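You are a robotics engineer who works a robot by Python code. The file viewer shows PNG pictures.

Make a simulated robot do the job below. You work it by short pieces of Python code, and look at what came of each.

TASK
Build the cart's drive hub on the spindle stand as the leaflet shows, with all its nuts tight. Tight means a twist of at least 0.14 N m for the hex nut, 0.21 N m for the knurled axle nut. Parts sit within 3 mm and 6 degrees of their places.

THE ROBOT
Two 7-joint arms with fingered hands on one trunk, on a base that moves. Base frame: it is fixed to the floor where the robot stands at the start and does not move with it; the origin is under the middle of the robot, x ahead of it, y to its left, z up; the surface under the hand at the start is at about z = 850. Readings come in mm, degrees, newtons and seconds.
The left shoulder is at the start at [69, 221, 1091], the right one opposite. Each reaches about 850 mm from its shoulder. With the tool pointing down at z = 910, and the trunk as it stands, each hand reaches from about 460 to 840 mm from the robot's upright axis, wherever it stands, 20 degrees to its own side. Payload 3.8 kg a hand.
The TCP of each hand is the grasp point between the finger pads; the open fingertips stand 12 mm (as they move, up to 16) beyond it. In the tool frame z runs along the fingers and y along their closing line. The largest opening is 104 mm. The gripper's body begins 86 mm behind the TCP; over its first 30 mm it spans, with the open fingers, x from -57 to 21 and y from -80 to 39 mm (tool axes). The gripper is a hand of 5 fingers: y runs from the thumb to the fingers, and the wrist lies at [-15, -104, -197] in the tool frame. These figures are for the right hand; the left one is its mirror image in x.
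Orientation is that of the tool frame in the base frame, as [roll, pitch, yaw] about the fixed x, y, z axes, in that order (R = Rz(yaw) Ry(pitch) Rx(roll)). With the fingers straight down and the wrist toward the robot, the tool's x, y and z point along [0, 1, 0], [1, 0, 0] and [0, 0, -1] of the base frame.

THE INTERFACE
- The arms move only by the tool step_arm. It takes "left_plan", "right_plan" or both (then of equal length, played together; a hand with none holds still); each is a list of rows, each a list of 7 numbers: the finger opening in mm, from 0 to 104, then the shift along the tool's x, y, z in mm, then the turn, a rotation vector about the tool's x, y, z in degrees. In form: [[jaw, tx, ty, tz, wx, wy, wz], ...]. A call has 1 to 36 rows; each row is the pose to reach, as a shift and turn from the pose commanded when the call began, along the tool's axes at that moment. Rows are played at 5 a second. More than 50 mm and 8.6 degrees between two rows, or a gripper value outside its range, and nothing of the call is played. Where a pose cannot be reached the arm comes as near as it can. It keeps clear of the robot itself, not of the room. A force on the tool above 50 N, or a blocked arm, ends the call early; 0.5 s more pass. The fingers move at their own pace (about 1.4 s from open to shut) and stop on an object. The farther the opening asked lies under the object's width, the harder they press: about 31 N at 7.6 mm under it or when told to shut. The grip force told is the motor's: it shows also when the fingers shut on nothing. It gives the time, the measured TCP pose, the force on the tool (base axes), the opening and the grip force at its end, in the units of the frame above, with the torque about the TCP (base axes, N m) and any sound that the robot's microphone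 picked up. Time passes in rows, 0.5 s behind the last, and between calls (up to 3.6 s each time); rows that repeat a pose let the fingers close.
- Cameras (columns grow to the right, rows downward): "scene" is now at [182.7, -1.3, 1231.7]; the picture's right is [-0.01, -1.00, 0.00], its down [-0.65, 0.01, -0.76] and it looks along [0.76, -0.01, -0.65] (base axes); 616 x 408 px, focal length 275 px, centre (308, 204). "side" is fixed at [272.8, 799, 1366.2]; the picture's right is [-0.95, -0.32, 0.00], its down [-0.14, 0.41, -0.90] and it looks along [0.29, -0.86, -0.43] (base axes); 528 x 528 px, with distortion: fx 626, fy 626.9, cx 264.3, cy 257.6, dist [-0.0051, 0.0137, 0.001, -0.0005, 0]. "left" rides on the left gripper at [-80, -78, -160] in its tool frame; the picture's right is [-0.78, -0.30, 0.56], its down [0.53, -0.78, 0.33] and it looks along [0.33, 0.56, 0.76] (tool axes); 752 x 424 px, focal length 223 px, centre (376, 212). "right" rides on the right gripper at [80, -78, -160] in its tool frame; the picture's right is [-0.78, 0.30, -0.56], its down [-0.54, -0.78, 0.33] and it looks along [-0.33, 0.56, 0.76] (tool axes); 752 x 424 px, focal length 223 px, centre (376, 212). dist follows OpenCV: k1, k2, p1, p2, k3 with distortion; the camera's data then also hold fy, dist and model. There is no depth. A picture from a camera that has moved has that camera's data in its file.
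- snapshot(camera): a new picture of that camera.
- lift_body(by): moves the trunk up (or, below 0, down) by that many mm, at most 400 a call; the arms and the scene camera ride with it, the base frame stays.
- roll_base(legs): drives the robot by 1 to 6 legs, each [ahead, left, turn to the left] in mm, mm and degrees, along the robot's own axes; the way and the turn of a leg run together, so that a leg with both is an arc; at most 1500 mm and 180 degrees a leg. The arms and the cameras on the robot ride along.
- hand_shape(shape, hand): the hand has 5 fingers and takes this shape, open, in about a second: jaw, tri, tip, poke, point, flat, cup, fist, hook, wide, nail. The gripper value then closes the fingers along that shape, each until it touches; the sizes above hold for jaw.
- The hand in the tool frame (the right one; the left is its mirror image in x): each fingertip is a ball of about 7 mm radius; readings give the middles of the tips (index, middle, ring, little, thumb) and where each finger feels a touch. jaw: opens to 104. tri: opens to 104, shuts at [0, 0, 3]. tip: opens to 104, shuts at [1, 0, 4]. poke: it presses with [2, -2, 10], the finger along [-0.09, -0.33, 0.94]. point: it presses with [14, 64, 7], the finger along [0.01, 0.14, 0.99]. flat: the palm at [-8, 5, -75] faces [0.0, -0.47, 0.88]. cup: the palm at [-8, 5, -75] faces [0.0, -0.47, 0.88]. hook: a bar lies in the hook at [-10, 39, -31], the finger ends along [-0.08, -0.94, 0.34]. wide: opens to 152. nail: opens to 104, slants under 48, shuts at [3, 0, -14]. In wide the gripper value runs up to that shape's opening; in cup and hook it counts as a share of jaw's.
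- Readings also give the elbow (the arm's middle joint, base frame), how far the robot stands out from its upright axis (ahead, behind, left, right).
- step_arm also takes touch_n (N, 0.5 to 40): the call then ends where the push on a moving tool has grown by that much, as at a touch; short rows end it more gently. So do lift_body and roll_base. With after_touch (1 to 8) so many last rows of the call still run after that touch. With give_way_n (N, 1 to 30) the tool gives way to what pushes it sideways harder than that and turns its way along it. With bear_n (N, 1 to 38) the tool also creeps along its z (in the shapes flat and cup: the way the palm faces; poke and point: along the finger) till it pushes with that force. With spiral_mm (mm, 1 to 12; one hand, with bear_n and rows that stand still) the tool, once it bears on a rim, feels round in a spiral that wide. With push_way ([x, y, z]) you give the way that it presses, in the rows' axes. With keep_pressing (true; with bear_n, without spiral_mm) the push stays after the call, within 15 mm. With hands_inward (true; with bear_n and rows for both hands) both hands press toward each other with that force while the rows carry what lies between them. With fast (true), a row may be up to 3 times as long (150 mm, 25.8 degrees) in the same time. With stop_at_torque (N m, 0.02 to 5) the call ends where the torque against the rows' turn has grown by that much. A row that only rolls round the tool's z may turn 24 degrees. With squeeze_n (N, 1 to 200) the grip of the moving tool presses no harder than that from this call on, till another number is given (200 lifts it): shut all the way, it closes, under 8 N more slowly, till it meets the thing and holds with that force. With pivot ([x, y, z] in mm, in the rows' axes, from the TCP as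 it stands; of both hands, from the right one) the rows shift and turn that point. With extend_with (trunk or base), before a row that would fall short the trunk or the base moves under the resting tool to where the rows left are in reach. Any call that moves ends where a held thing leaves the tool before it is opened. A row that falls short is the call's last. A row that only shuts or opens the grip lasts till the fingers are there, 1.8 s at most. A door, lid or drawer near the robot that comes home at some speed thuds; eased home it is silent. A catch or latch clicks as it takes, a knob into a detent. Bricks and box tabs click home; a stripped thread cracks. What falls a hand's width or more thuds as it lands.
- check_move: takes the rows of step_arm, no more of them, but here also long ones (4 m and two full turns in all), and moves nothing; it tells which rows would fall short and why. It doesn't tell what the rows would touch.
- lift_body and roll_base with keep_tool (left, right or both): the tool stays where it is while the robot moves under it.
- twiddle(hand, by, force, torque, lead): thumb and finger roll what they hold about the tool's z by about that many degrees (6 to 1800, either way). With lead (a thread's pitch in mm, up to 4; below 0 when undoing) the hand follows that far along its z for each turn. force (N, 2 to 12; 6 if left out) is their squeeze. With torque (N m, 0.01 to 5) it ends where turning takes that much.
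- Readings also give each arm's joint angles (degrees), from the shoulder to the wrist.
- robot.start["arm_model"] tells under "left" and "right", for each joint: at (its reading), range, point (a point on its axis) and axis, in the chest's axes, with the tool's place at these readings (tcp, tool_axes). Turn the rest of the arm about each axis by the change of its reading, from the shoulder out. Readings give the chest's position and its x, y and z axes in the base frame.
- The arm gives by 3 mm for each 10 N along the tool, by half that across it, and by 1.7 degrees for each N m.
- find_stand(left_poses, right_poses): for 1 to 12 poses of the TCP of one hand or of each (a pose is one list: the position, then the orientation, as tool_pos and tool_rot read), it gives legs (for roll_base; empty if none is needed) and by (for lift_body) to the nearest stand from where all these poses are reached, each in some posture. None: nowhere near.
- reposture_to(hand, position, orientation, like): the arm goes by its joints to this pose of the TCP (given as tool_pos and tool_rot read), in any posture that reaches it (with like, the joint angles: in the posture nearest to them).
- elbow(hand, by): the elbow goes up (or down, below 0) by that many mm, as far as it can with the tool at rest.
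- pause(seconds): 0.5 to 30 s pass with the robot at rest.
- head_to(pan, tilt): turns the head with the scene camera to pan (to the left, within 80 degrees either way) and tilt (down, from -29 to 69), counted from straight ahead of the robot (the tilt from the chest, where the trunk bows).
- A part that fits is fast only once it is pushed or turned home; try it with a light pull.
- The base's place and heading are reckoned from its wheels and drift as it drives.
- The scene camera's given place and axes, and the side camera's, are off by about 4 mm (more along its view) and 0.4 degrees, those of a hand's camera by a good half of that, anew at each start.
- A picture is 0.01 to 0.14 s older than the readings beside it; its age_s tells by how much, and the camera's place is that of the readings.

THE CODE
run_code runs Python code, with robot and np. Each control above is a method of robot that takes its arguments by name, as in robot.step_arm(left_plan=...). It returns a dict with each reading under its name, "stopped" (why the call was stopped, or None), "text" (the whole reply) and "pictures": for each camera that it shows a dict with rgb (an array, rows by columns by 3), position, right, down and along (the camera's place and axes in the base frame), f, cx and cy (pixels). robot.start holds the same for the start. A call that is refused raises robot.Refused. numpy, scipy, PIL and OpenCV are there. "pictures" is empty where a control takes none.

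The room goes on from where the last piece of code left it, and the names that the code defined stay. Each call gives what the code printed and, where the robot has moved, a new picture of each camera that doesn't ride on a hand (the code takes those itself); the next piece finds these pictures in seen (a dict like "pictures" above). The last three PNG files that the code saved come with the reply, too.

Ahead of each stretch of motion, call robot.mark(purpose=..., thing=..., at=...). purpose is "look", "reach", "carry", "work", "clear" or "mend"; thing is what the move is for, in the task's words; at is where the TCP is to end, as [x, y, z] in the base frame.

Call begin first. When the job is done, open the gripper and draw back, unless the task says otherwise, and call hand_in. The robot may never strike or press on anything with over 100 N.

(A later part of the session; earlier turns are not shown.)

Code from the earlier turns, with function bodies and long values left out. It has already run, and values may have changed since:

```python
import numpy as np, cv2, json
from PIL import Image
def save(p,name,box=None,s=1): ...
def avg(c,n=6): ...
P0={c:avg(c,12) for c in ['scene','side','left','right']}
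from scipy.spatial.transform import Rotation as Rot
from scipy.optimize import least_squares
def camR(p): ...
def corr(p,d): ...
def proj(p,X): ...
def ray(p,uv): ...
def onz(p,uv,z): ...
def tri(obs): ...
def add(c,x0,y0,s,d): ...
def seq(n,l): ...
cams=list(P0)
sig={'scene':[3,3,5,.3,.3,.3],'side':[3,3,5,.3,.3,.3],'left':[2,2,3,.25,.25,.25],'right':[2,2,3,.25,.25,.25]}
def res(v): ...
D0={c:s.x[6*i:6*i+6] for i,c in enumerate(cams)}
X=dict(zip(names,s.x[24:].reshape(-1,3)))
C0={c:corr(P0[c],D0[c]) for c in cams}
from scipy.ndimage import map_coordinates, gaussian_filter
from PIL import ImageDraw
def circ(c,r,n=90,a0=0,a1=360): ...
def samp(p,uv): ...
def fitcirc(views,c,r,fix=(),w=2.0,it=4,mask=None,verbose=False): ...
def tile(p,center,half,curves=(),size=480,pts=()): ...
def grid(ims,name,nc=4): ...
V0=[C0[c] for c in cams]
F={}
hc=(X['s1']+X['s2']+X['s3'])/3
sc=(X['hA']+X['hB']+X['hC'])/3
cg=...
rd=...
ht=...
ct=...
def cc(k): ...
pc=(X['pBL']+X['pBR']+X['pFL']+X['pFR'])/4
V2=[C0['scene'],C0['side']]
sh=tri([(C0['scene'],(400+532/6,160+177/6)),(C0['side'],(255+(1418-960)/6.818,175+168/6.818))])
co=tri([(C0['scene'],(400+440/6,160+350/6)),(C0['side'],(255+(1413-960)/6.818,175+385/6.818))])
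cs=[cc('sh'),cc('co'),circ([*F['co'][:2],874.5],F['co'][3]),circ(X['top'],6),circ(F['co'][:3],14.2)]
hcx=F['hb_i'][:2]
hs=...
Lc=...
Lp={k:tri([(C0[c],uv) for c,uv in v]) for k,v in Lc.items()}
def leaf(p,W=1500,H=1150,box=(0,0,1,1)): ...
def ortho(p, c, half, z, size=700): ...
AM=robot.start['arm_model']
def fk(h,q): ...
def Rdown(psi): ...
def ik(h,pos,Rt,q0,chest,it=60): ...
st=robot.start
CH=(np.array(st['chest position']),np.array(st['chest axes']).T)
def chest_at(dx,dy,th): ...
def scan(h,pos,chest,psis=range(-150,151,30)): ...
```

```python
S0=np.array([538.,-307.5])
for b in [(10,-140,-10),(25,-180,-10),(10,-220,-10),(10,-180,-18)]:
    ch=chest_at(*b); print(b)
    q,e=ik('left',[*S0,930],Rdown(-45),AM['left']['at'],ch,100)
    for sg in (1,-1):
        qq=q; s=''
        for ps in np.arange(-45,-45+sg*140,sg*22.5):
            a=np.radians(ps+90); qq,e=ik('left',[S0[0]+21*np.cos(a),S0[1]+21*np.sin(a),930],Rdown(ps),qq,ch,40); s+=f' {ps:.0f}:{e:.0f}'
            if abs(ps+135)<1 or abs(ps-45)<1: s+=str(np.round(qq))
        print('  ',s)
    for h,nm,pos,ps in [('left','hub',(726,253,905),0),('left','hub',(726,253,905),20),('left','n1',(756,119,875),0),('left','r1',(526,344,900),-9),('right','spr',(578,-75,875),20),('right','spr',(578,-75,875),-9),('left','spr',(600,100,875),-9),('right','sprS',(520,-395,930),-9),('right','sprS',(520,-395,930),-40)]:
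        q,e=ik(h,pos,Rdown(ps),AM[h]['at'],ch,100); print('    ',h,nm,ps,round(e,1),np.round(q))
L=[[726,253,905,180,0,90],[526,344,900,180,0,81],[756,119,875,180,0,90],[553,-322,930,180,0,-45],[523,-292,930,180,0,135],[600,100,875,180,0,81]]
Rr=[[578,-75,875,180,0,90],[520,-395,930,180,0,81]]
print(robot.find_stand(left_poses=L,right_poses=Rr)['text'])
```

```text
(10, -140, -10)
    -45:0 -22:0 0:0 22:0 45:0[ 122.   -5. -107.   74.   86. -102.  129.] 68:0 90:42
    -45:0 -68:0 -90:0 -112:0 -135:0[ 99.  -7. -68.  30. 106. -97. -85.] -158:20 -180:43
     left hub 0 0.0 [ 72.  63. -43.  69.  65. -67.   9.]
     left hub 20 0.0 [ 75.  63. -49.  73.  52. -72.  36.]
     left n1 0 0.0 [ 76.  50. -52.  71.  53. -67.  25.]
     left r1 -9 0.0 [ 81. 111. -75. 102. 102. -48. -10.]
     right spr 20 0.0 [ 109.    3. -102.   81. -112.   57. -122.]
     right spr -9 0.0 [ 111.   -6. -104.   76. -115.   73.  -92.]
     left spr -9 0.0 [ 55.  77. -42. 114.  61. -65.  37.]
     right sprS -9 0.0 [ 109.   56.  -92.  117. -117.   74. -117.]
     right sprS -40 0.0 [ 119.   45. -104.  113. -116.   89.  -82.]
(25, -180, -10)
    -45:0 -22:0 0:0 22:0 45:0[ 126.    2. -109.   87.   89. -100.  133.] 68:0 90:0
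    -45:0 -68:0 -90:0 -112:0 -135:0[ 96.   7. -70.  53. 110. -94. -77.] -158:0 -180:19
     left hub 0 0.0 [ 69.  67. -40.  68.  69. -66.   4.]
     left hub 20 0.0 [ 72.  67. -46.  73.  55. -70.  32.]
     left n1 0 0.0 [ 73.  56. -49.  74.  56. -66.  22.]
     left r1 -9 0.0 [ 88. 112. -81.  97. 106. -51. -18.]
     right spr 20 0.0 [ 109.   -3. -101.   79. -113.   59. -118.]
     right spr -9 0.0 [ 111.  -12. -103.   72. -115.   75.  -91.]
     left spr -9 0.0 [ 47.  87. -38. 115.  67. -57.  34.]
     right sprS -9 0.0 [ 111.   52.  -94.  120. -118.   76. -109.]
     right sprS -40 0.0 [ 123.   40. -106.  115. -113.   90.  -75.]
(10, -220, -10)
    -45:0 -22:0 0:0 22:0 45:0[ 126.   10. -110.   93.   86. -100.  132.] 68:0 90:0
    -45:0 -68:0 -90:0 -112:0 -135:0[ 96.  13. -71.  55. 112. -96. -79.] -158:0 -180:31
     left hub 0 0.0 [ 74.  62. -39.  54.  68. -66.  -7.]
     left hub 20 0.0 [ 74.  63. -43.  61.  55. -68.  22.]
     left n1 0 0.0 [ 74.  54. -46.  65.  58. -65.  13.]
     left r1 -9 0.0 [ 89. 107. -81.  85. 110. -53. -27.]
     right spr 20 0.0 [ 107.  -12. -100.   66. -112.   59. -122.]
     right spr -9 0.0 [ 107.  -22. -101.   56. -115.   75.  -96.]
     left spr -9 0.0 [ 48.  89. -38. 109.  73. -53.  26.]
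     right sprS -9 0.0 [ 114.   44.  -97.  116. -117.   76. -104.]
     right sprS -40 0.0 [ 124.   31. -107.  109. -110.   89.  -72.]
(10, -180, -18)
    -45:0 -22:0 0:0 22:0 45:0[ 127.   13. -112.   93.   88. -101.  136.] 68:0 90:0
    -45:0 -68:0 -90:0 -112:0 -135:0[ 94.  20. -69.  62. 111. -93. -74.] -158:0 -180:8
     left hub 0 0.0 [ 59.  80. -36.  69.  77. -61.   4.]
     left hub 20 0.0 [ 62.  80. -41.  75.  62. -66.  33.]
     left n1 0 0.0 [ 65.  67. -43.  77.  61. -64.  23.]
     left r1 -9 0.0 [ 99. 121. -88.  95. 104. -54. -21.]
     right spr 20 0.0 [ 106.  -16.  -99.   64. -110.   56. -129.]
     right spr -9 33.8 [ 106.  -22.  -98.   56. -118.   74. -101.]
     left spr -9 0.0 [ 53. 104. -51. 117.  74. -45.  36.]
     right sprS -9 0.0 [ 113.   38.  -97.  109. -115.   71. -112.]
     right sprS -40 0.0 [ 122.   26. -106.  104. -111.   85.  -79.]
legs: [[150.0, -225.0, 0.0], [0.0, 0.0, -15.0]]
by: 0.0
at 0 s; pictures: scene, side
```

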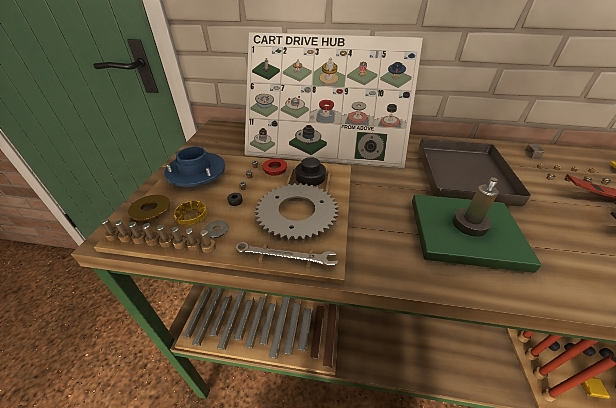

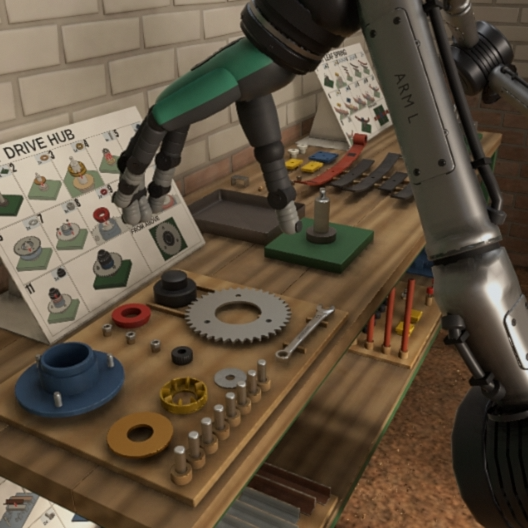

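```python
LAST=dict(robot.start)
def pose(h,r=None):
    r=r or LAST; return np.array(r[h+'_tool_pos'],float), Rot.from_euler('xyz',r[h+'_tool_rot'],degrees=True).as_matrix()
def row(base,p,R,jaw):
    p0,R0=base; return [float(jaw),*map(float,R0.T@(np.array(p)-p0)),*map(float,np.degrees(Rot.from_matrix(R0.T@R).as_rotvec()))]
def virt(b,p,ps):
    Rz=Rot.from_euler('z',b[2],degrees=True).as_matrix(); return Rz.T@(np.array(p,float)-[b[0],b[1],0]),Rdown(ps-b[2])
def chk(h,b,lst):
    base=pose(h); rows=[row(base,*virt(b,p,ps),50) for p,ps in lst]
    return robot.check_move(**{h+'_plan':rows})['text']
def pk(ps,z=930): a=np.radians(ps+90); return ([S0[0]+21*np.cos(a),S0[1]+21*np.sin(a),z],ps)
for b in [(25,-180,-10),(40,-220,-15)]:
    print(b)
    print(chk('left',b,[((526,344,960),-9),((526,344,900),-9),((530,100,1000),-30),pk(-45,1020),pk(-45),pk(-90),pk(-112),pk(-135),pk(-90),pk(-45),pk(0),pk(22),pk(45),pk(67)]))
    print(chk('left',b,[((726,253,960),10),((726,253,900),10),((756,119,875),0),((600,100,875),-9),((553,-218,930),-9),((553,-218,930),-40)]))
    print(chk('right',b,[((578,-75,960),20),((578,-75,875),20),((578,-75,875),0),((578,-75,875),-9),((520,-395,1000),-9),((520,-395,930),-40)]))
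```

```text
(25, -180, -10)
every row is in reach
left fingertips at the last pose, as now bent (base frame): [[526.0, 24.0, 928.0], [510.0, 28.0, 927.0], [494.0, 33.0, 931.0], [478.0, 34.0, 950.0], [494.0, -89.0, 929.0]]
every row is in reach
left fingertips at the last pose, as now bent (base frame): [[574.0, 20.0, 928.0], [584.0, 34.0, 927.0], [593.0, 49.0, 931.0], [598.0, 63.0, 950.0], [476.0, 84.0, 929.0]]
every row is in reach
right fingertips at the last pose, as now bent (base frame): [[577.0, -150.0, 928.0], [569.0, -166.0, 927.0], [561.0, -180.0, 931.0], [552.0, -192.0, 950.0], [472.0, -97.0, 929.0]]
(40, -220, -15)
every row is in reach
left fingertips at the last pose, as now bent (base frame): [[498.0, 104.0, 928.0], [481.0, 108.0, 927.0], [464.0, 111.0, 931.0], [449.0, 110.0, 950.0], [475.0, -11.0, 929.0]]
every row is in reach
left fingertips at the last pose, as now bent (base frame): [[546.0, 105.0, 928.0], [554.0, 120.0, 927.0], [562.0, 135.0, 931.0], [566.0, 150.0, 950.0], [442.0, 160.0, 929.0]]
right hand would fall short: row 4 (row 4: joint 2 at its end (1 is at the shoulder); short by 1.0 mm and 3.0 degrees; another posture of the arm reaches the last pose; with extend_with the robot looks for a place from which the rows are in reach)
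right fingertips at the last pose, as now bent (base frame): [[563.0, -65.0, 927.0], [556.0, -81.0, 926.0], [549.0, -96.0, 931.0], [541.0, -109.0, 950.0], [454.0, -21.0, 928.0]]
at 0 s; pictures: scene, side
```

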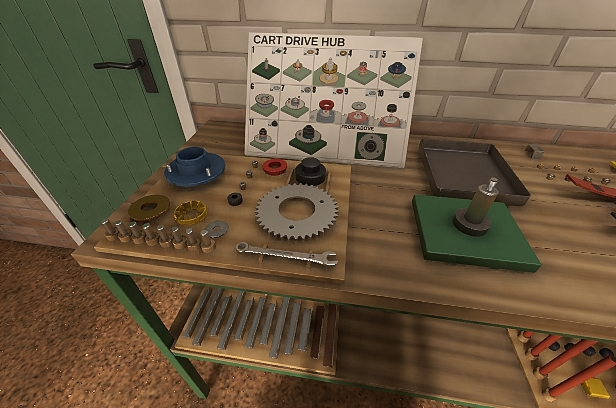

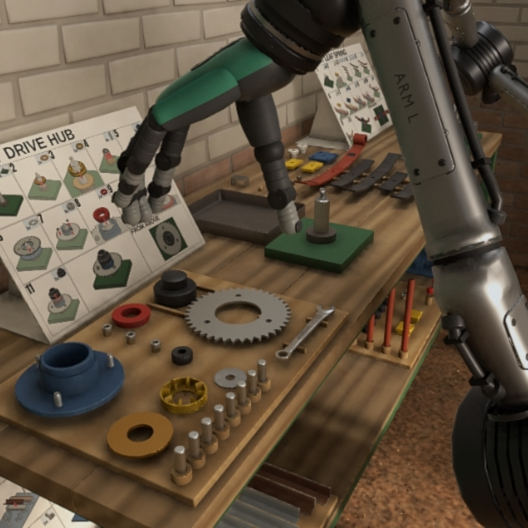

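```python
KEYS=['left_tool_pos','left_tool_rot','left_force','left_moment','left_finger_gap','left_grasp_force']
def upd(r,h='left',show=True):
    global LAST
    for k,v in r.items():
        if k not in('pictures',): LAST[k]=v
    if show:
        print('t',r.get('time_s'),'stopped:',r.get('stopped'))
        for hh in ([h] if h!='both' else ['left','right']):
            print(' ',hh,r.get(hh+'_tool_pos'),r.get(hh+'_tool_rot'),'F',r.get(hh+'_force'),'M',r.get(hh+'_moment'),'gap',r.get(hh+'_finger_gap'),'grip',r.get(hh+'_grasp_force'))
    return r
robot.mark(purpose='reach',thing='brass thrust washer (stand where board and spindle are both in reach)',at=[542,116,1190])
r=upd(robot.roll_base(legs=[[42,-178,-10]]),'both')
print(r['text'])
P1={c:avg(c,8) for c in cams}
save(P1['left'],'a.png',None,2); save(P1['right'],'b.png',None,2)
```

```text
t 1.9 stopped: None
  left [545.9, 113.6, 1190.7] [-179.9, -0.1, 79.7] F [0.3, 0.6, 0.7] M [0.0, 0.05, 0.0] gap 104.0 grip 0.0
  right [458.6, -359.0, 1234.9] [-179.9, -0.2, 79.8] F [0.6, -0.5, 0.5] M [0.03, 0.02, 0.0] gap 103.5 grip 0.1
time_s: 1.9
left_tool_pos: [545.9, 113.6, 1190.7]
left_tool_rot: [-179.9, -0.1, 79.7]
left_force: [0.3, 0.6, 0.7]
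left_moment: [0.0, 0.05, 0.0]
left_finger_gap: 104.0
left_grasp_force: 0.0
left_shape: jaw
left_fingertips: [[-5.8, 58.2, 3.4], [11.3, 59.0, 4.4], [28.3, 59.1, 0.2], [42.8, 57.1, -19.4], [0.1, -57.8, 2.0]]
left_joint angles: [97.6, 65.6, -27.8, 99.4, 76.9, -115.1, 21.9]
left_elbow: [313.0, 258.6, 1109.5]
right_tool_pos: [458.6, -359.0, 1234.9]
right_tool_rot: [-179.9, -0.2, 79.8]
right_force: [0.6, -0.5, 0.5]
right_moment: [0.03, 0.02, 0.0]
right_finger_gap: 103.5
right_grasp_force: 0.1
right_shape: jaw
right_fingertips: [[5.7, 58.3, 3.1], [-11.5, 59.0, 4.0], [-28.0, 59.4, 0.5], [-42.2, 56.1, -18.8], [0.0, -58.0, 2.2]]
right_joint angles: [128.2, 32.9, -59.7, 96.9, -96.7, 115.2, -119.9]
right_elbow: [254.5, -583.6, 1219.5]
trunk travel left (down, up): [-175.0, 281.0]
robot x, y, heading: [26.5, -178.3, -10.5]
stands out: [536.0, 359.0, 553.0, 438.0]
chest position: [56.5, -184.9, 1098.9]
chest axes: [[0.9631, -0.1726, -0.2066], [0.1768, 0.9843, 0.0016], [0.2031, -0.038, 0.9784]]
head pan, tilt: [-0.8, 28.6]
at 2 s; pictures: scene, side, a.png, b.png
```

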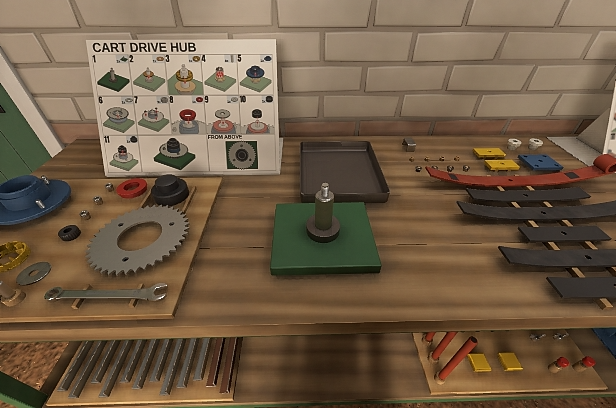

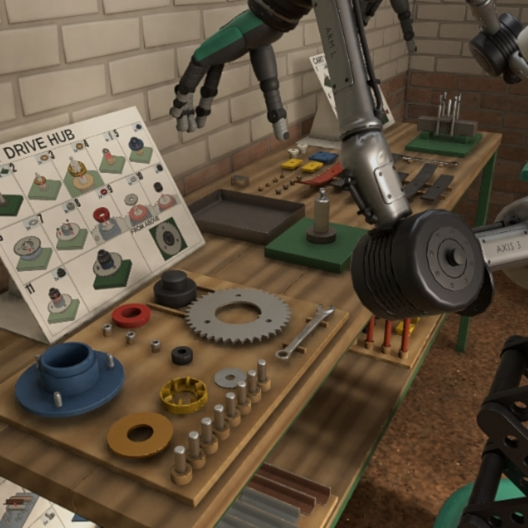

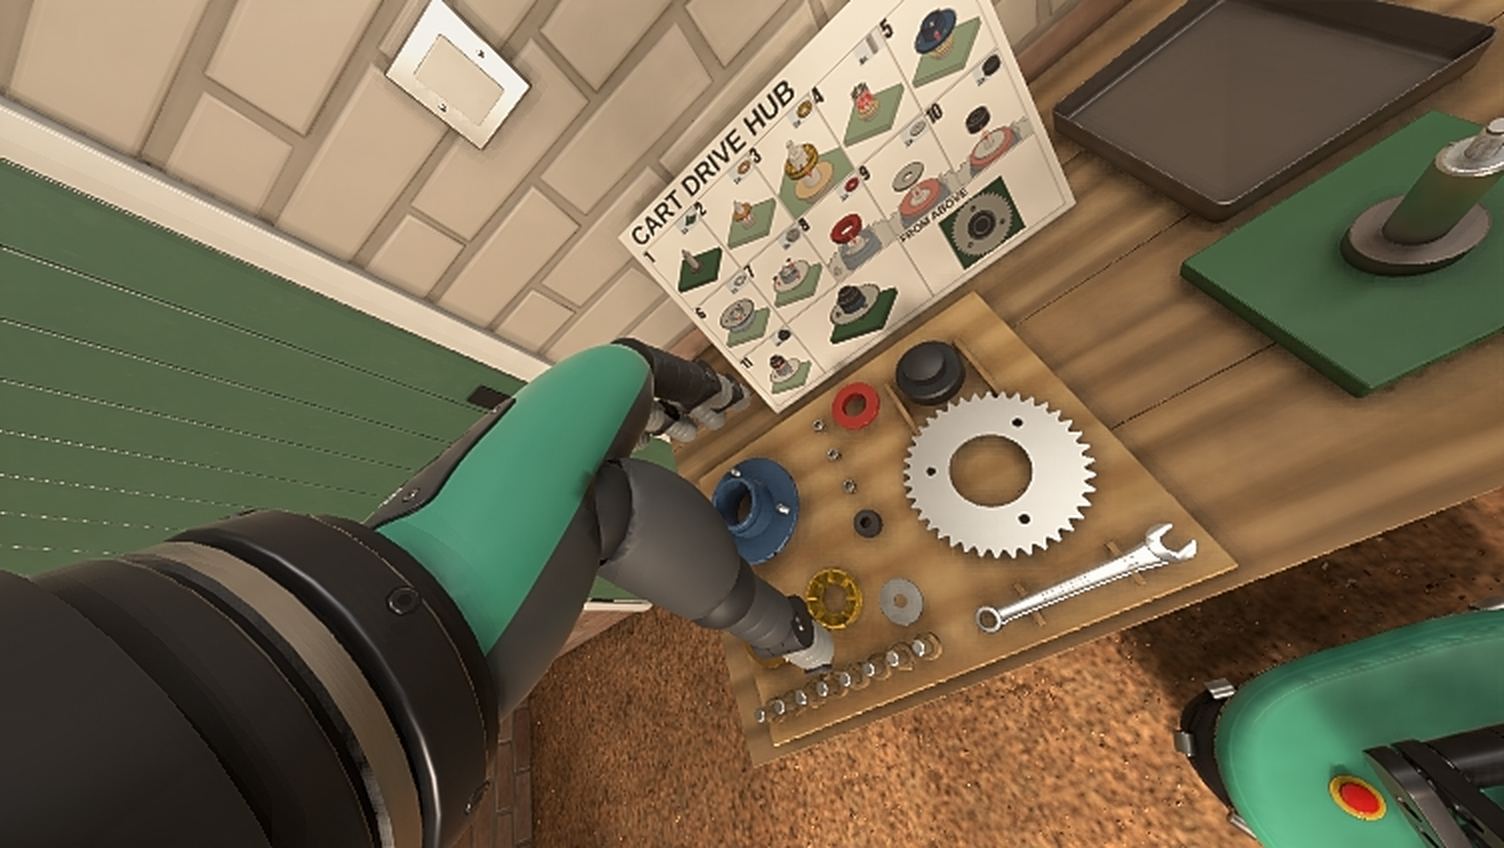

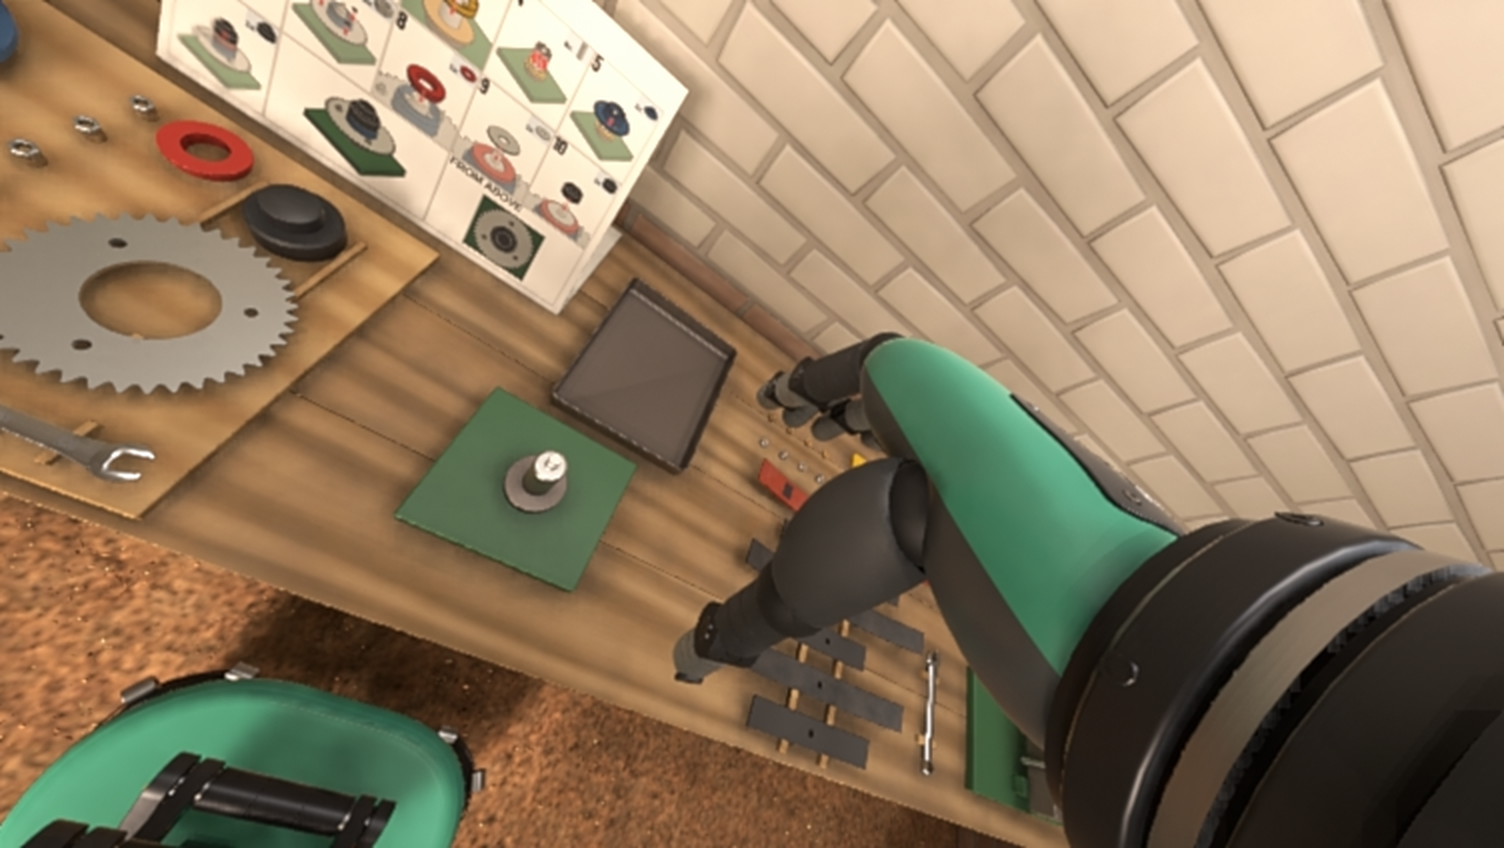

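```python
PAR={}; PRI={}
def par(n,v,s,m=None): PAR[n]=np.array(v,float); PRI[n]=(np.array(v if m is None else m,float),np.array(s,float)*np.ones(len(v)))
for c in cams: par('D'+c,D0[c],sig[c],np.zeros(6))
par('odo',[0,0,0],[10,10,1.5])
def viewcam(v,P=None):
    P=P or PAR; q=corr(v['p'],P['D'+v['cam']]+P.get('e'+v['name'],np.zeros(6)))
    if v['old']:
        o=P['odo']; Rz=Rot.from_euler('z',o[2],degrees=True).as_matrix(); q['position']=Rz@q['position']+[o[0],o[1],0]
        for k in('right','down','along'): q[k]=Rz@q[k]
    return q
FE={}
def fcircle(n,v): par(n,v,[30,30,10,5]); FE[n]=('c',)
for n in ['br_o','br_i','wa_o','wa_i','sp_i','rd_o','rd_i','hb_i','cp_t','co','fl','cg_o','sh']: fcircle(n,F[n])
for n in ['hA','hB','hC']: fcircle(n,[*X[n][:2],875.5,4.0])
par('plate',[537.7,-307.1,874.4,-9.5,78.5,88.5],[20,20,10,3,5,5]); FE['plate']=('r',)
par('board',[630,124,864.5,-9.1,166.5,217.5],[20,20,10,3,5,5]); FE['board']=('r',)
def fpts(n,t,P=None):
    P=P or PAR; v=P[n]
    if FE[n][0]=='c':
        a=2*np.pi*t; return np.stack([v[0]+v[3]*np.cos(a),v[1]+v[3]*np.sin(a),np.full(len(t),v[2])],1)
    cs=np.array([[1,1],[-1,1],[-1,-1],[1,-1],[1,1]])*v[4:6]; k=np.clip((t*4).astype(int),0,3); f=(t*4-k)[:,None]
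    xy=cs[k]*(1-f)+cs[k+1]*f; a=np.radians(v[3]); xy=xy@np.array([[np.cos(a),np.sin(a)],[-np.sin(a),np.cos(a)]])+v[:2]
    return np.c_[xy,np.full(len(t),v[2])]
VW=[]
def addview(name,cam,p,feats,old=False,s=(.15,.03)):
    v=dict(name=name,cam=cam,p=p,old=old,feats=list(feats)); VW[:]=[w for w in VW if w['name']!=name]+[v]; par('e'+name,np.zeros(6),[s[0]]*3+[s[1]]*3); return v
def assoc(v,w):
    q=viewcam(v); out=[]; H,W=q['rgb'].shape[:2]; imf=q['rgb'].astype(np.float32)
    def sm(uv): return np.stack([map_coordinates(imf[...,k],[uv[...,1]-.5,uv[...,0]-.5],order=1,mode='nearest') for k in range(3)],-1)
    for n in v['feats']:
        L=np.linalg.norm(np.diff(proj(q,fpts(n,np.linspace(0,.999,41))),axis=0),axis=1).sum(); N=int(np.clip(L/2.5,12,80))
        t=(np.arange(N)+.5)/N; Xs=fpts(n,t); u=proj(q,Xs); tg=proj(q,fpts(n,t+1e-4))-u; nn=np.stack([tg[:,1],-tg[:,0]],1); nn/=np.linalg.norm(nn,axis=1)[:,None]
        ts=np.arange(-w,w+.01,.1); S=u[:,None]+ts[None,:,None]*nn[:,None]
        g=np.linalg.norm(sm(S+.6*nn[:,None])-sm(S-.6*nn[:,None]),axis=-1); k=g.argmax(1)
        ok=(k>0)&(k<len(ts)-1)&(g.max(1)>9)&(u[:,0]>3)&(u[:,1]>3)&(u[:,0]<W-3)&(u[:,1]<H-3)&((Xs-q['position'])@q['along']>20)
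        if v.get('mask') is not None: ok&=~v['mask'][np.clip(u[:,1].astype(int),0,H-1),np.clip(u[:,0].astype(int),0,W-1)]
        if ok.sum()>3: out.append((n,t[ok],S[np.arange(N),k][ok],nn[ok]))
    v['obs']=out
def vres(v,P):
    q=viewcam(v,P)
    if not v['obs']: return np.zeros(0)
    Xs=np.concatenate([fpts(n,t,P) for n,t,e,nn in v['obs']]); e=np.concatenate([o[2] for o in v['obs']]); nn=np.concatenate([o[3] for o in v['obs']])
    return ((proj(q,Xs)-e)*nn).sum(1)
def solve(views,free=None,ws=(3,2,1.5,1.2),sg=.6):
    if free is None: free=sorted({n for v in views for n in v['feats']+['D'+v['cam'],'e'+v['name']]}|{'odo'})
    off={};o=0
    for n in free: off[n]=o; o+=len(PAR[n])
    for w in ws:
        for v in views:
            if not v.get('frozen'): assoc(v,w)
        for it in range(3):
            Hs=np.zeros((o,o)); b=np.zeros(o)
            for n in free:
                m,s=PRI[n]; i=np.arange(off[n],off[n]+len(m)); Hs[i,i]+=1/s**2; b[i]+=(m-PAR[n])/s**2
            for v in views:
                r=vres(v,PAR); 
                if len(r)==0: continue
                wt=1/(1+(r/max(.3,w/4))**2)/sg**2; idx=[];J=[]
                for n in v['feats']+['D'+v['cam'],'e'+v['name']]+(['odo'] if v['old'] else []):
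                    if n not in off: continue
                    for j in range(len(PAR[n])):
                        PAR[n][j]+=.01; J.append((vres(v,PAR)-r)/.01); PAR[n][j]-=.01; idx.append(off[n]+j)
                if not J: continue
                J=np.array(J); Hs[np.ix_(idx,idx)]+=(J*wt)@J.T; b[idx]-=(J*wt)@r
            d=np.linalg.solve(Hs,b)
            for n in free: PAR[n]+=d[off[n]:off[n]+len(PAR[n])]
    C=np.sqrt(np.diag(np.linalg.inv(Hs))); return {n:C[off[n]:off[n]+len(PAR[n])] for n in free}
def overlay(v,name,s=2,box=None,extra=()):
    q=viewcam(v); im=Image.fromarray(q['rgb']); box=box or (0,0,im.width,im.height); im=im.crop(box); im=im.resize((int(im.width*s),int(im.height*s)),Image.LANCZOS); dr=ImageDraw.Draw(im)
    for cv,col in [(fpts(n,np.linspace(0,.999,60 if FE[n][0]=='c' else 200)),'#00ff00') for n in v['feats']]+[(e,'#ff00ff') for e in extra]:
        for x,y in (proj(q,cv)-box[:2])*s: dr.rectangle((x-.5,y-.5,x+.5,y+.5),fill=col)
    if name: im.save(name)
    return im
bd=['br_o','br_i','wa_o','wa_i','sp_i','rd_o','rd_i','hb_i','cp_t','fl','cg_o','hA','hB','hC','board']; stn=['co','sh','plate']
addview('sc0','scene',P0['scene'],bd+stn,True); addview('si0','side',P0['side'],bd+stn,True); addview('l0','left',P0['left'],bd,True); addview('r0','right',P0['right'],bd,True)
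addview('sc1','scene',P1['scene'],[f for f in bd if f[:2] not in('br','cg')]+stn); addview('l1','left',P1['left'],[f for f in bd if f[:2] not in('br','hb','fl')]+stn); addview('r1','right',P1['right'],['sp_i','rd_o','rd_i','cp_t','hA','hB','hC','board']+stn)
import time; t0=time.time()
solve(VW[4:],['e'+v['name'] for v in VW[4:]],ws=(4,))
for v in VW[4:]: PAR['e'+v['name']][:]=0
overlay(VW[4],'a.png',2.5); overlay(VW[5],'b.png',3,(300,0,752,400)); overlay(VW[6],'c.png',3,(0,0,400,330)); print(time.time()-t0)
```

```text
2.0245370864868164
at 2 s; pictures: a.png, b.png, c.png
```

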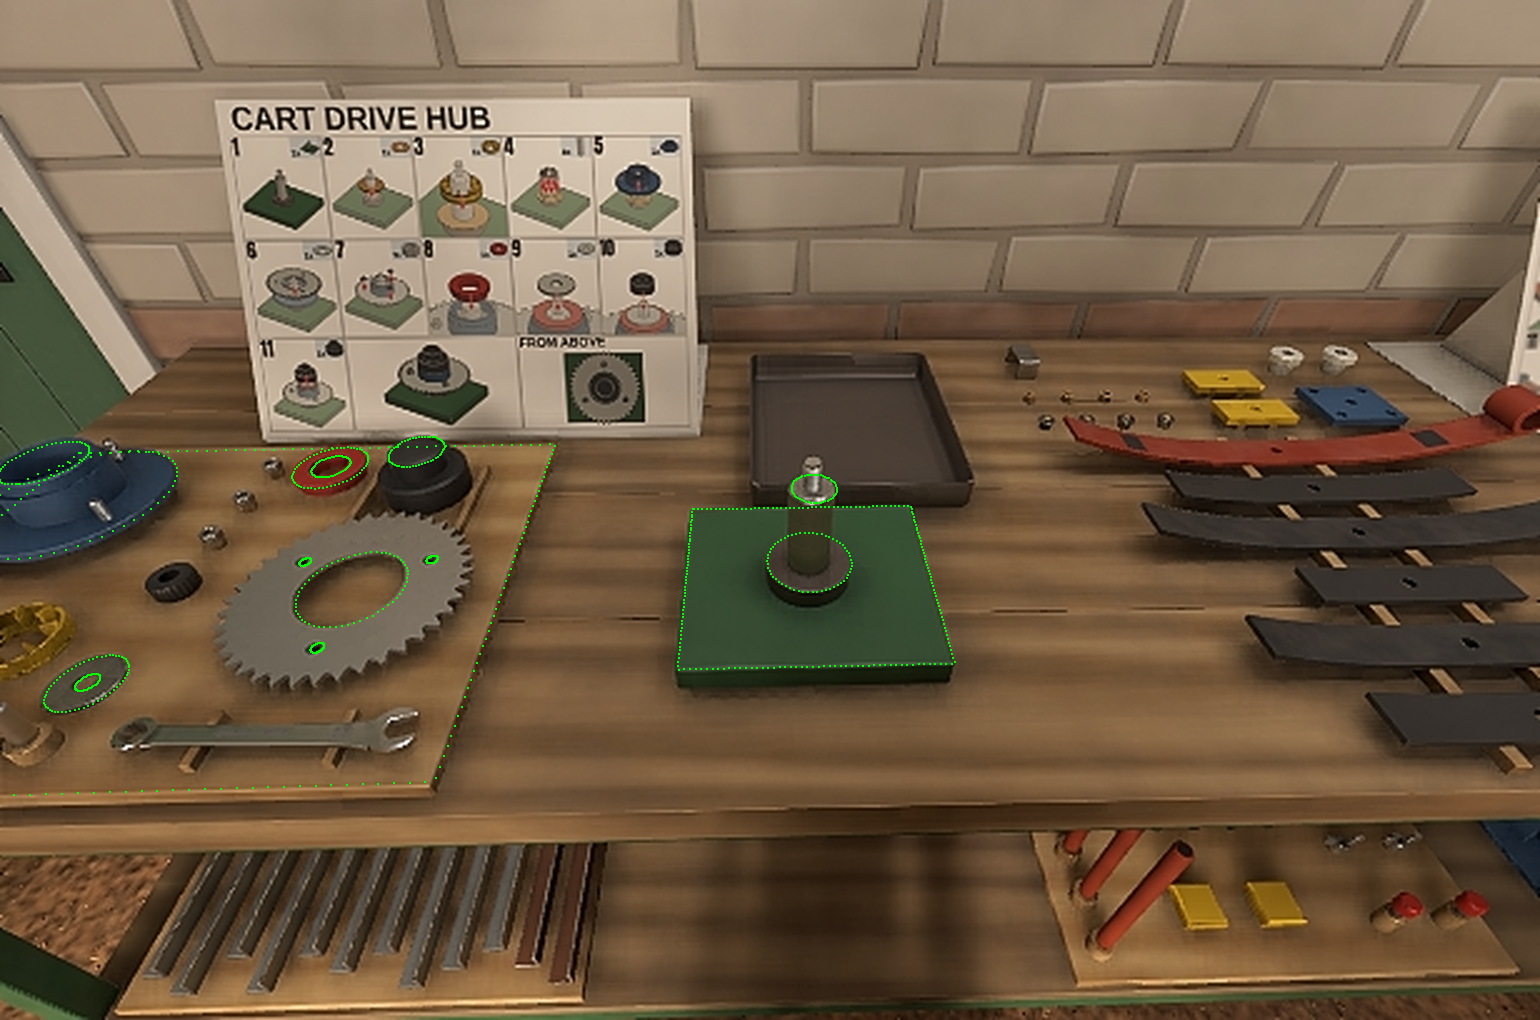

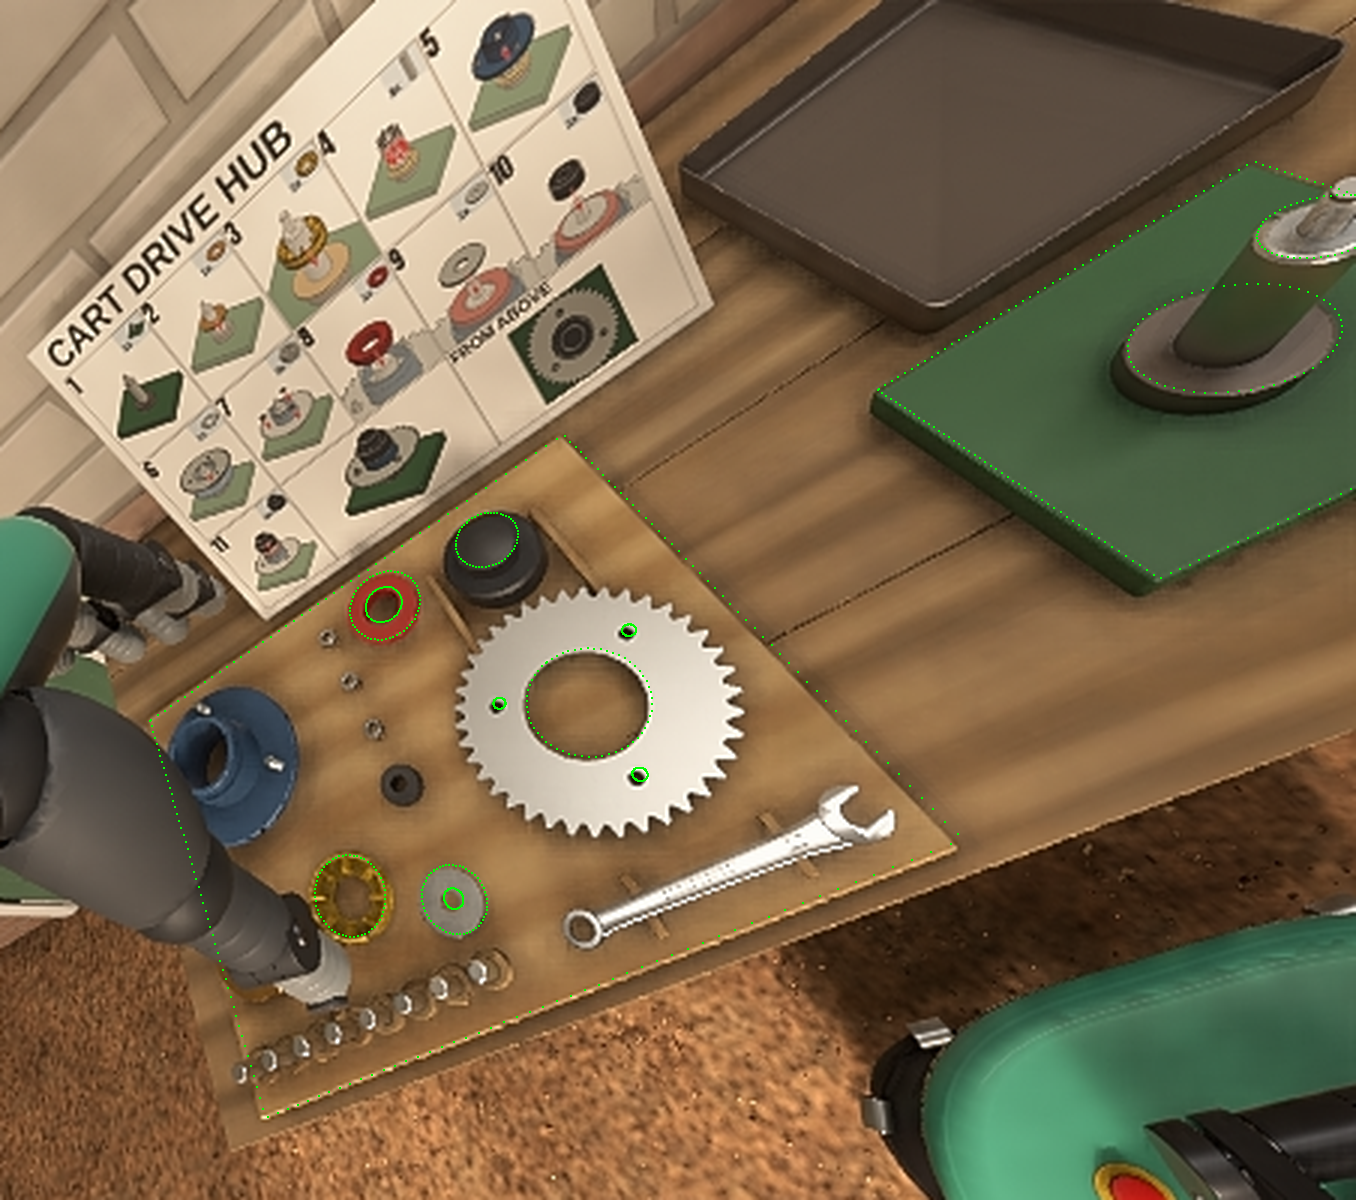

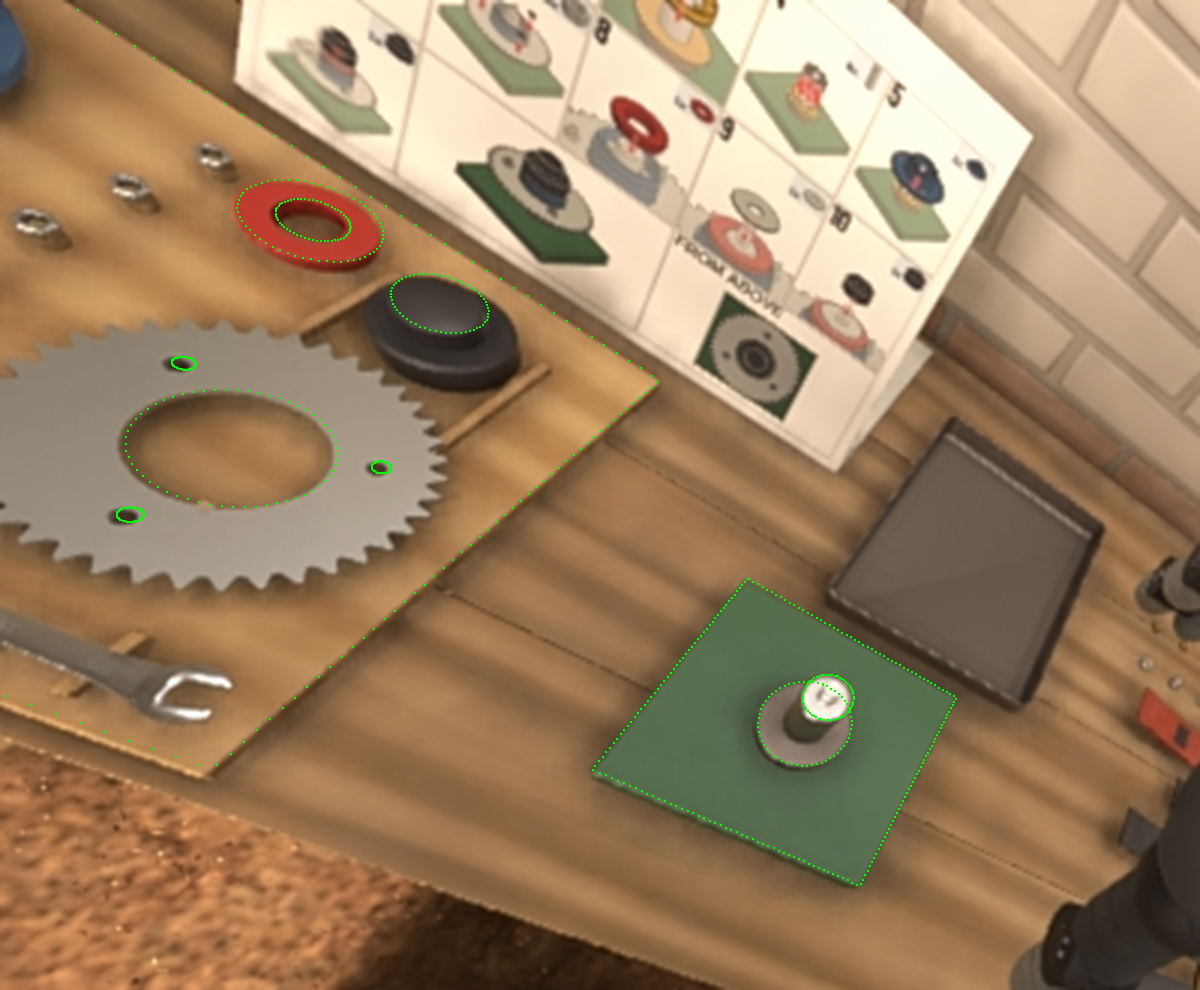

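```python
for v in VW:
    if 'board' in v['feats']: v['feats'].remove('board')
t0=time.time(); sd=solve(VW,ws=(3,2.5,2,1.5,1.2)); print(time.time()-t0)
for n in sd:
    if n[0]!='e': print(n,PAR[n],sd[n])
for v in VW: r=vres(v,PAR); print(v['name'],len(r),np.round(np.median(abs(r)),2),PAR['e'+v['name']])
overlay(VW[5],'b.png',3,(300,0,752,400))
```

```text
6.44309401512146
Dleft [ 0.28  1.19 -2.22 -0.1  -0.01  0.01] [1.45 1.35 1.5  0.11 0.11 0.11]
Dright [-0.69 -0.33  3.25 -0.2   0.09  0.05] [1.56 1.41 1.64 0.12 0.12 0.11]
Dscene [ 0.74 -0.75 -5.26 -0.14 -0.07 -0.05] [1.54 1.37 1.71 0.1  0.1  0.09]
Dside [-2.6  -2.26  0.69  0.08 -0.19 -0.17] [1.88 1.69 2.92 0.08 0.12 0.1 ]
br_i [594.94 309.49 875.34  15.06] [1.81 2.04 1.84 0.14]
br_o [594.89 309.36 874.93  37.62] [1.8  2.04 1.84 0.17]
cg_o [580.55 224.05 876.45  27.11] [1.72 1.81 1.82 0.15]
co [ 536.21 -306.18  890.22   29.43] [1.75 1.62 1.88 0.15]
cp_t [710.28 -14.47 903.13  21.45] [1.93 1.52 1.8  0.16]
fl [725.59 254.88 881.34  67.65] [2.04 1.98 1.85 0.29]
hA [621.23  57.13 874.85   4.2 ] [1.76 1.53 1.85 0.15]
hB [605.99 -35.01 874.89   4.2 ] [1.73 1.43 1.86 0.15]
hC [533.95  24.37 875.24   4.33] [1.61 1.44 1.83 0.13]
hb_i [726.59 254.78 918.81  27.96] [2.03 1.98 1.75 0.2 ]
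odo [-0.89  2.99 -0.07] [0.68 1.2  0.05]
plate [ 536.06 -306.08  873.92   -9.34   78.79   88.85] [1.77 1.63 1.91 0.16 0.34 0.37]
rd_i [743.21  71.13 875.49  15.22] [2.04 1.64 1.88 0.15]
rd_o [742.89  71.08 874.96  29.67] [2.04 1.64 1.88 0.16]
sh [ 536.49 -305.89  956.1    14.71] [1.71 1.64 1.73 0.19]
sp_i [587.03  15.47 874.95  36.28] [1.68 1.45 1.83 0.15]
wa_i [540.74 165.23 866.31   6.52] [1.66 1.68 1.86 0.17]
wa_o [540.47 165.33 866.27  21.56] [1.65 1.67 1.84 0.13]
sc0 430 0.2 [ 0.04 -0.07 -0.    0.03  0.02  0.01]
si0 538 0.19 [-0.01 -0.01  0.    0.   -0.   -0.  ]
l0 407 0.19 [-0.05  0.04  0.05 -0.02 -0.03  0.01]
r0 409 0.22 [-0.01  0.09  0.02 -0.03  0.   -0.03]
sc1 364 0.21 [-0.03  0.07 -0.   -0.03 -0.02 -0.01]
l1 348 0.2 [ 0.06 -0.04 -0.05  0.02  0.03 -0.01]
r1 335 0.2 [ 0.01 -0.09 -0.02  0.03 -0.    0.03]
at 2 s; pictures: b.png
```

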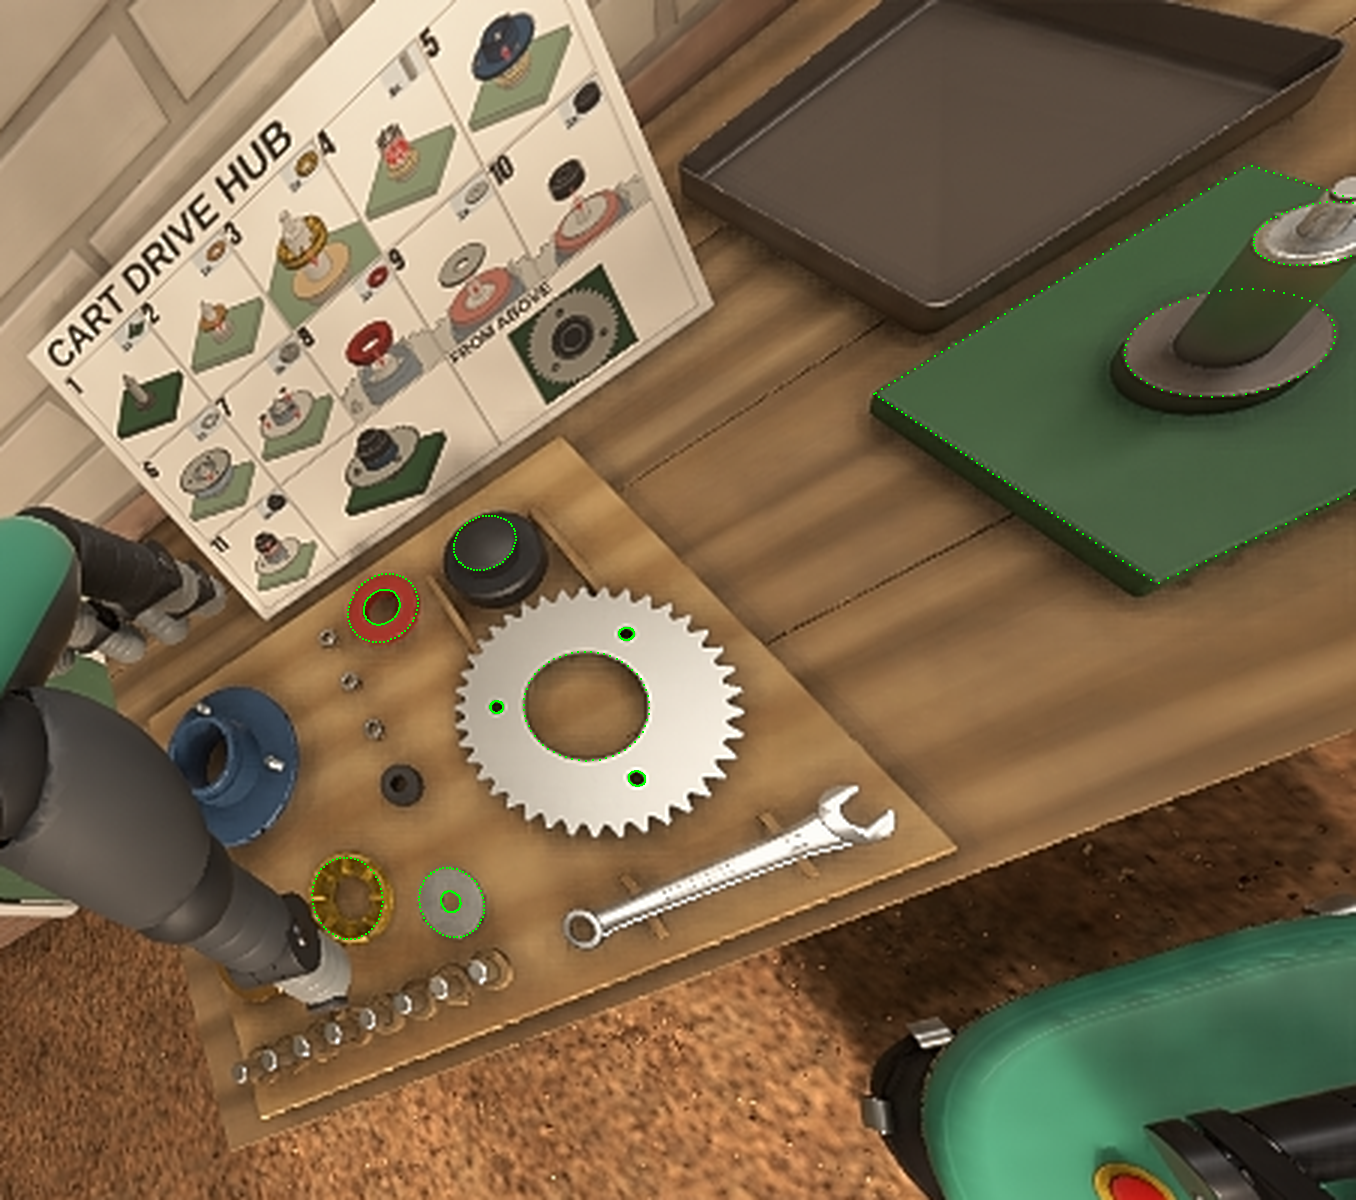

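```python
from scipy.spatial.transform import Slerp
def asR(o): return Rdown(o) if np.isscalar(o) else np.array(o)
def dense(base,jaw0,wps,blend=40):
    Ps=[base[0]]+[np.array(w[0],float) for w in wps]; Rs=[base[1]]+[asR(w[1]) for w in wps]; J=[jaw0]+[w[2] for w in wps]
    n=len(wps); u=np.linspace(0,n,200*n+1); k=np.clip(u.astype(int),0,n-1); f=u-k
    Ps=np.array(Ps); L=np.linalg.norm(np.diff(Ps,axis=0),axis=1)+1e-6
    pos=Ps[k]*(1-f)[:,None]+Ps[k+1]*f[:,None]
    for i in range(1,n):
        b=wps[i-1][3] if len(wps[i-1])>3 else blend
        if b<=0: continue
        fa=min(b/L[i-1],.5); fb=min(b/L[i],.5); A=Ps[i]+(Ps[i-1]-Ps[i])*fa; B=Ps[i]+(Ps[i+1]-Ps[i])*fb
        m=(u>=i-fa)&(u<=i+fb); t=np.where(u[m]<i,.5*(u[m]-(i-fa))/fa,.5+.5*(u[m]-i)/fb)[:,None]
        pos[m]=(1-t)**2*A+2*t*(1-t)*Ps[i]+t*t*B
    rot=Slerp(np.arange(n+1),Rot.from_matrix(np.array(Rs)))(u); jaw=np.interp(u,np.arange(n+1),J)
    return pos,rot,jaw
def timing(S,acc=.45,N=None):
    # S: length in full-speed rows; returns eased stations
    t=np.linspace(0,1,1001)
    if N is None: N=int(np.ceil(S+1/acc)) if S>1/acc else max(1,int(np.ceil(2*np.sqrt(S/acc))))
    ra=min(.5,(1/acc)/N); v=np.minimum(1,np.minimum(t,1-t)/ra); s=np.cumsum(v); s/=s[-1]
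    return np.interp(np.arange(1,N+1)/N,t,s)*S
JAW={'left':104.,'right':104.}
def plan(h,wps,v=44,w=7.8,blend=40,N=None,acc=.45,base=None):
    base=base or pose(h); pos,rot,jaw=dense(base,JAW[h],wps,blend)
    ds=np.maximum(np.linalg.norm(np.diff(pos,axis=0),axis=1)/v,np.degrees((rot[:-1].inv()*rot[1:]).magnitude())/w)+1e-7
    s=np.r_[0,np.cumsum(ds)]; idx=np.interp(timing(s[-1],acc,N),s,np.arange(len(s)))
    out=[]
    for i in idx:
        a=int(min(i,len(s)-2)); f=i-a
        out.append(row(base,pos[a]*(1-f)+pos[a+1]*f,rot[int(round(i))].as_matrix(),round(jaw[a]*(1-f)+jaw[a+1]*f,2)))
    return out
def run(h,rows,show=True,**kw):
    r=robot.step_arm(**{h+'_plan':rows},**kw); JAW[h]=rows[-1][0]; upd(r,h,show); return r
def go(h,wps,v=44,w=7.8,blend=40,acc=.45,show=True,check=True,**kw):
    rows=plan(h,wps,v,w,blend,acc=acc)
    if check:
        t=robot.check_move(**{h+'_plan':rows})['text']
        if not t.startswith('every row'): raise RuntimeError(t)
    return run(h,rows,show,**kw)
def go2(wl,wr,v=44,w=7.8,blend=40,check=True,**kw):
    N=max(len(plan('left',wl,v,w,blend)),len(plan('right',wr,v,w,blend))); a=plan('left',wl,v,w,blend,N); b=plan('right',wr,v,w,blend,N)
    if check:
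        t=robot.check_move(left_plan=a,right_plan=b)['text']
        if not t.startswith('every row'): raise RuntimeError(t)
    r=robot.step_arm(left_plan=a,right_plan=b,**kw); JAW['left']=a[-1][0]; JAW['right']=b[-1][0]; return upd(r,'both')
def shape(s,h='left'):
    r=robot.hand_shape(shape=s,hand=h); upd(r,h); JAW[h]=152. if s=='wide' else 104.; print(r[h+'_fingertips']); return r
wl=[((595,309.4,945),0,90)]; wr=[((461,-625,1070),10,104)]
N=max(len(plan('left',wl)),len(plan('right',wr)))
t=robot.check_move(left_plan=plan('left',wl,N=N),right_plan=plan('right',wr,N=N))['text']; print(t)
if t.startswith('every row'):
    robot.mark(purpose='reach',thing='brass thrust washer',at=[595,309,945])
    shape('tri'); r=go2(wl,wr); print(r['text'])
    P2={c:avg(c,8) for c in ['left','right']}
    save(P2['left'],'a.png',None,2); save(P2['right'],'b.png',None,2)
```

```text
right hand would fall short: row 9, 10 (row 9: joint 7 at its end (1 is at the shoulder); short by 5.0 mm and 0.0 degrees; another posture of the arm reaches the last pose; with extend_with the robot looks for a place from which the rows are in reach)
left fingertips at the last pose, as now bent (base frame): [[652.0, 305.0, 941.0], [653.0, 322.0, 940.0], [654.0, 339.0, 944.0], [651.0, 354.0, 963.0], [535.0, 311.0, 942.0]]
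right fingertips at the last pose, as now bent (base frame): [[516.0, -607.0, 1069.0], [520.0, -624.0, 1068.0], [523.0, -641.0, 1072.0], [524.0, -656.0, 1091.0], [402.0, -634.0, 1070.0]]
at 2 s; pictures: scene, side
```

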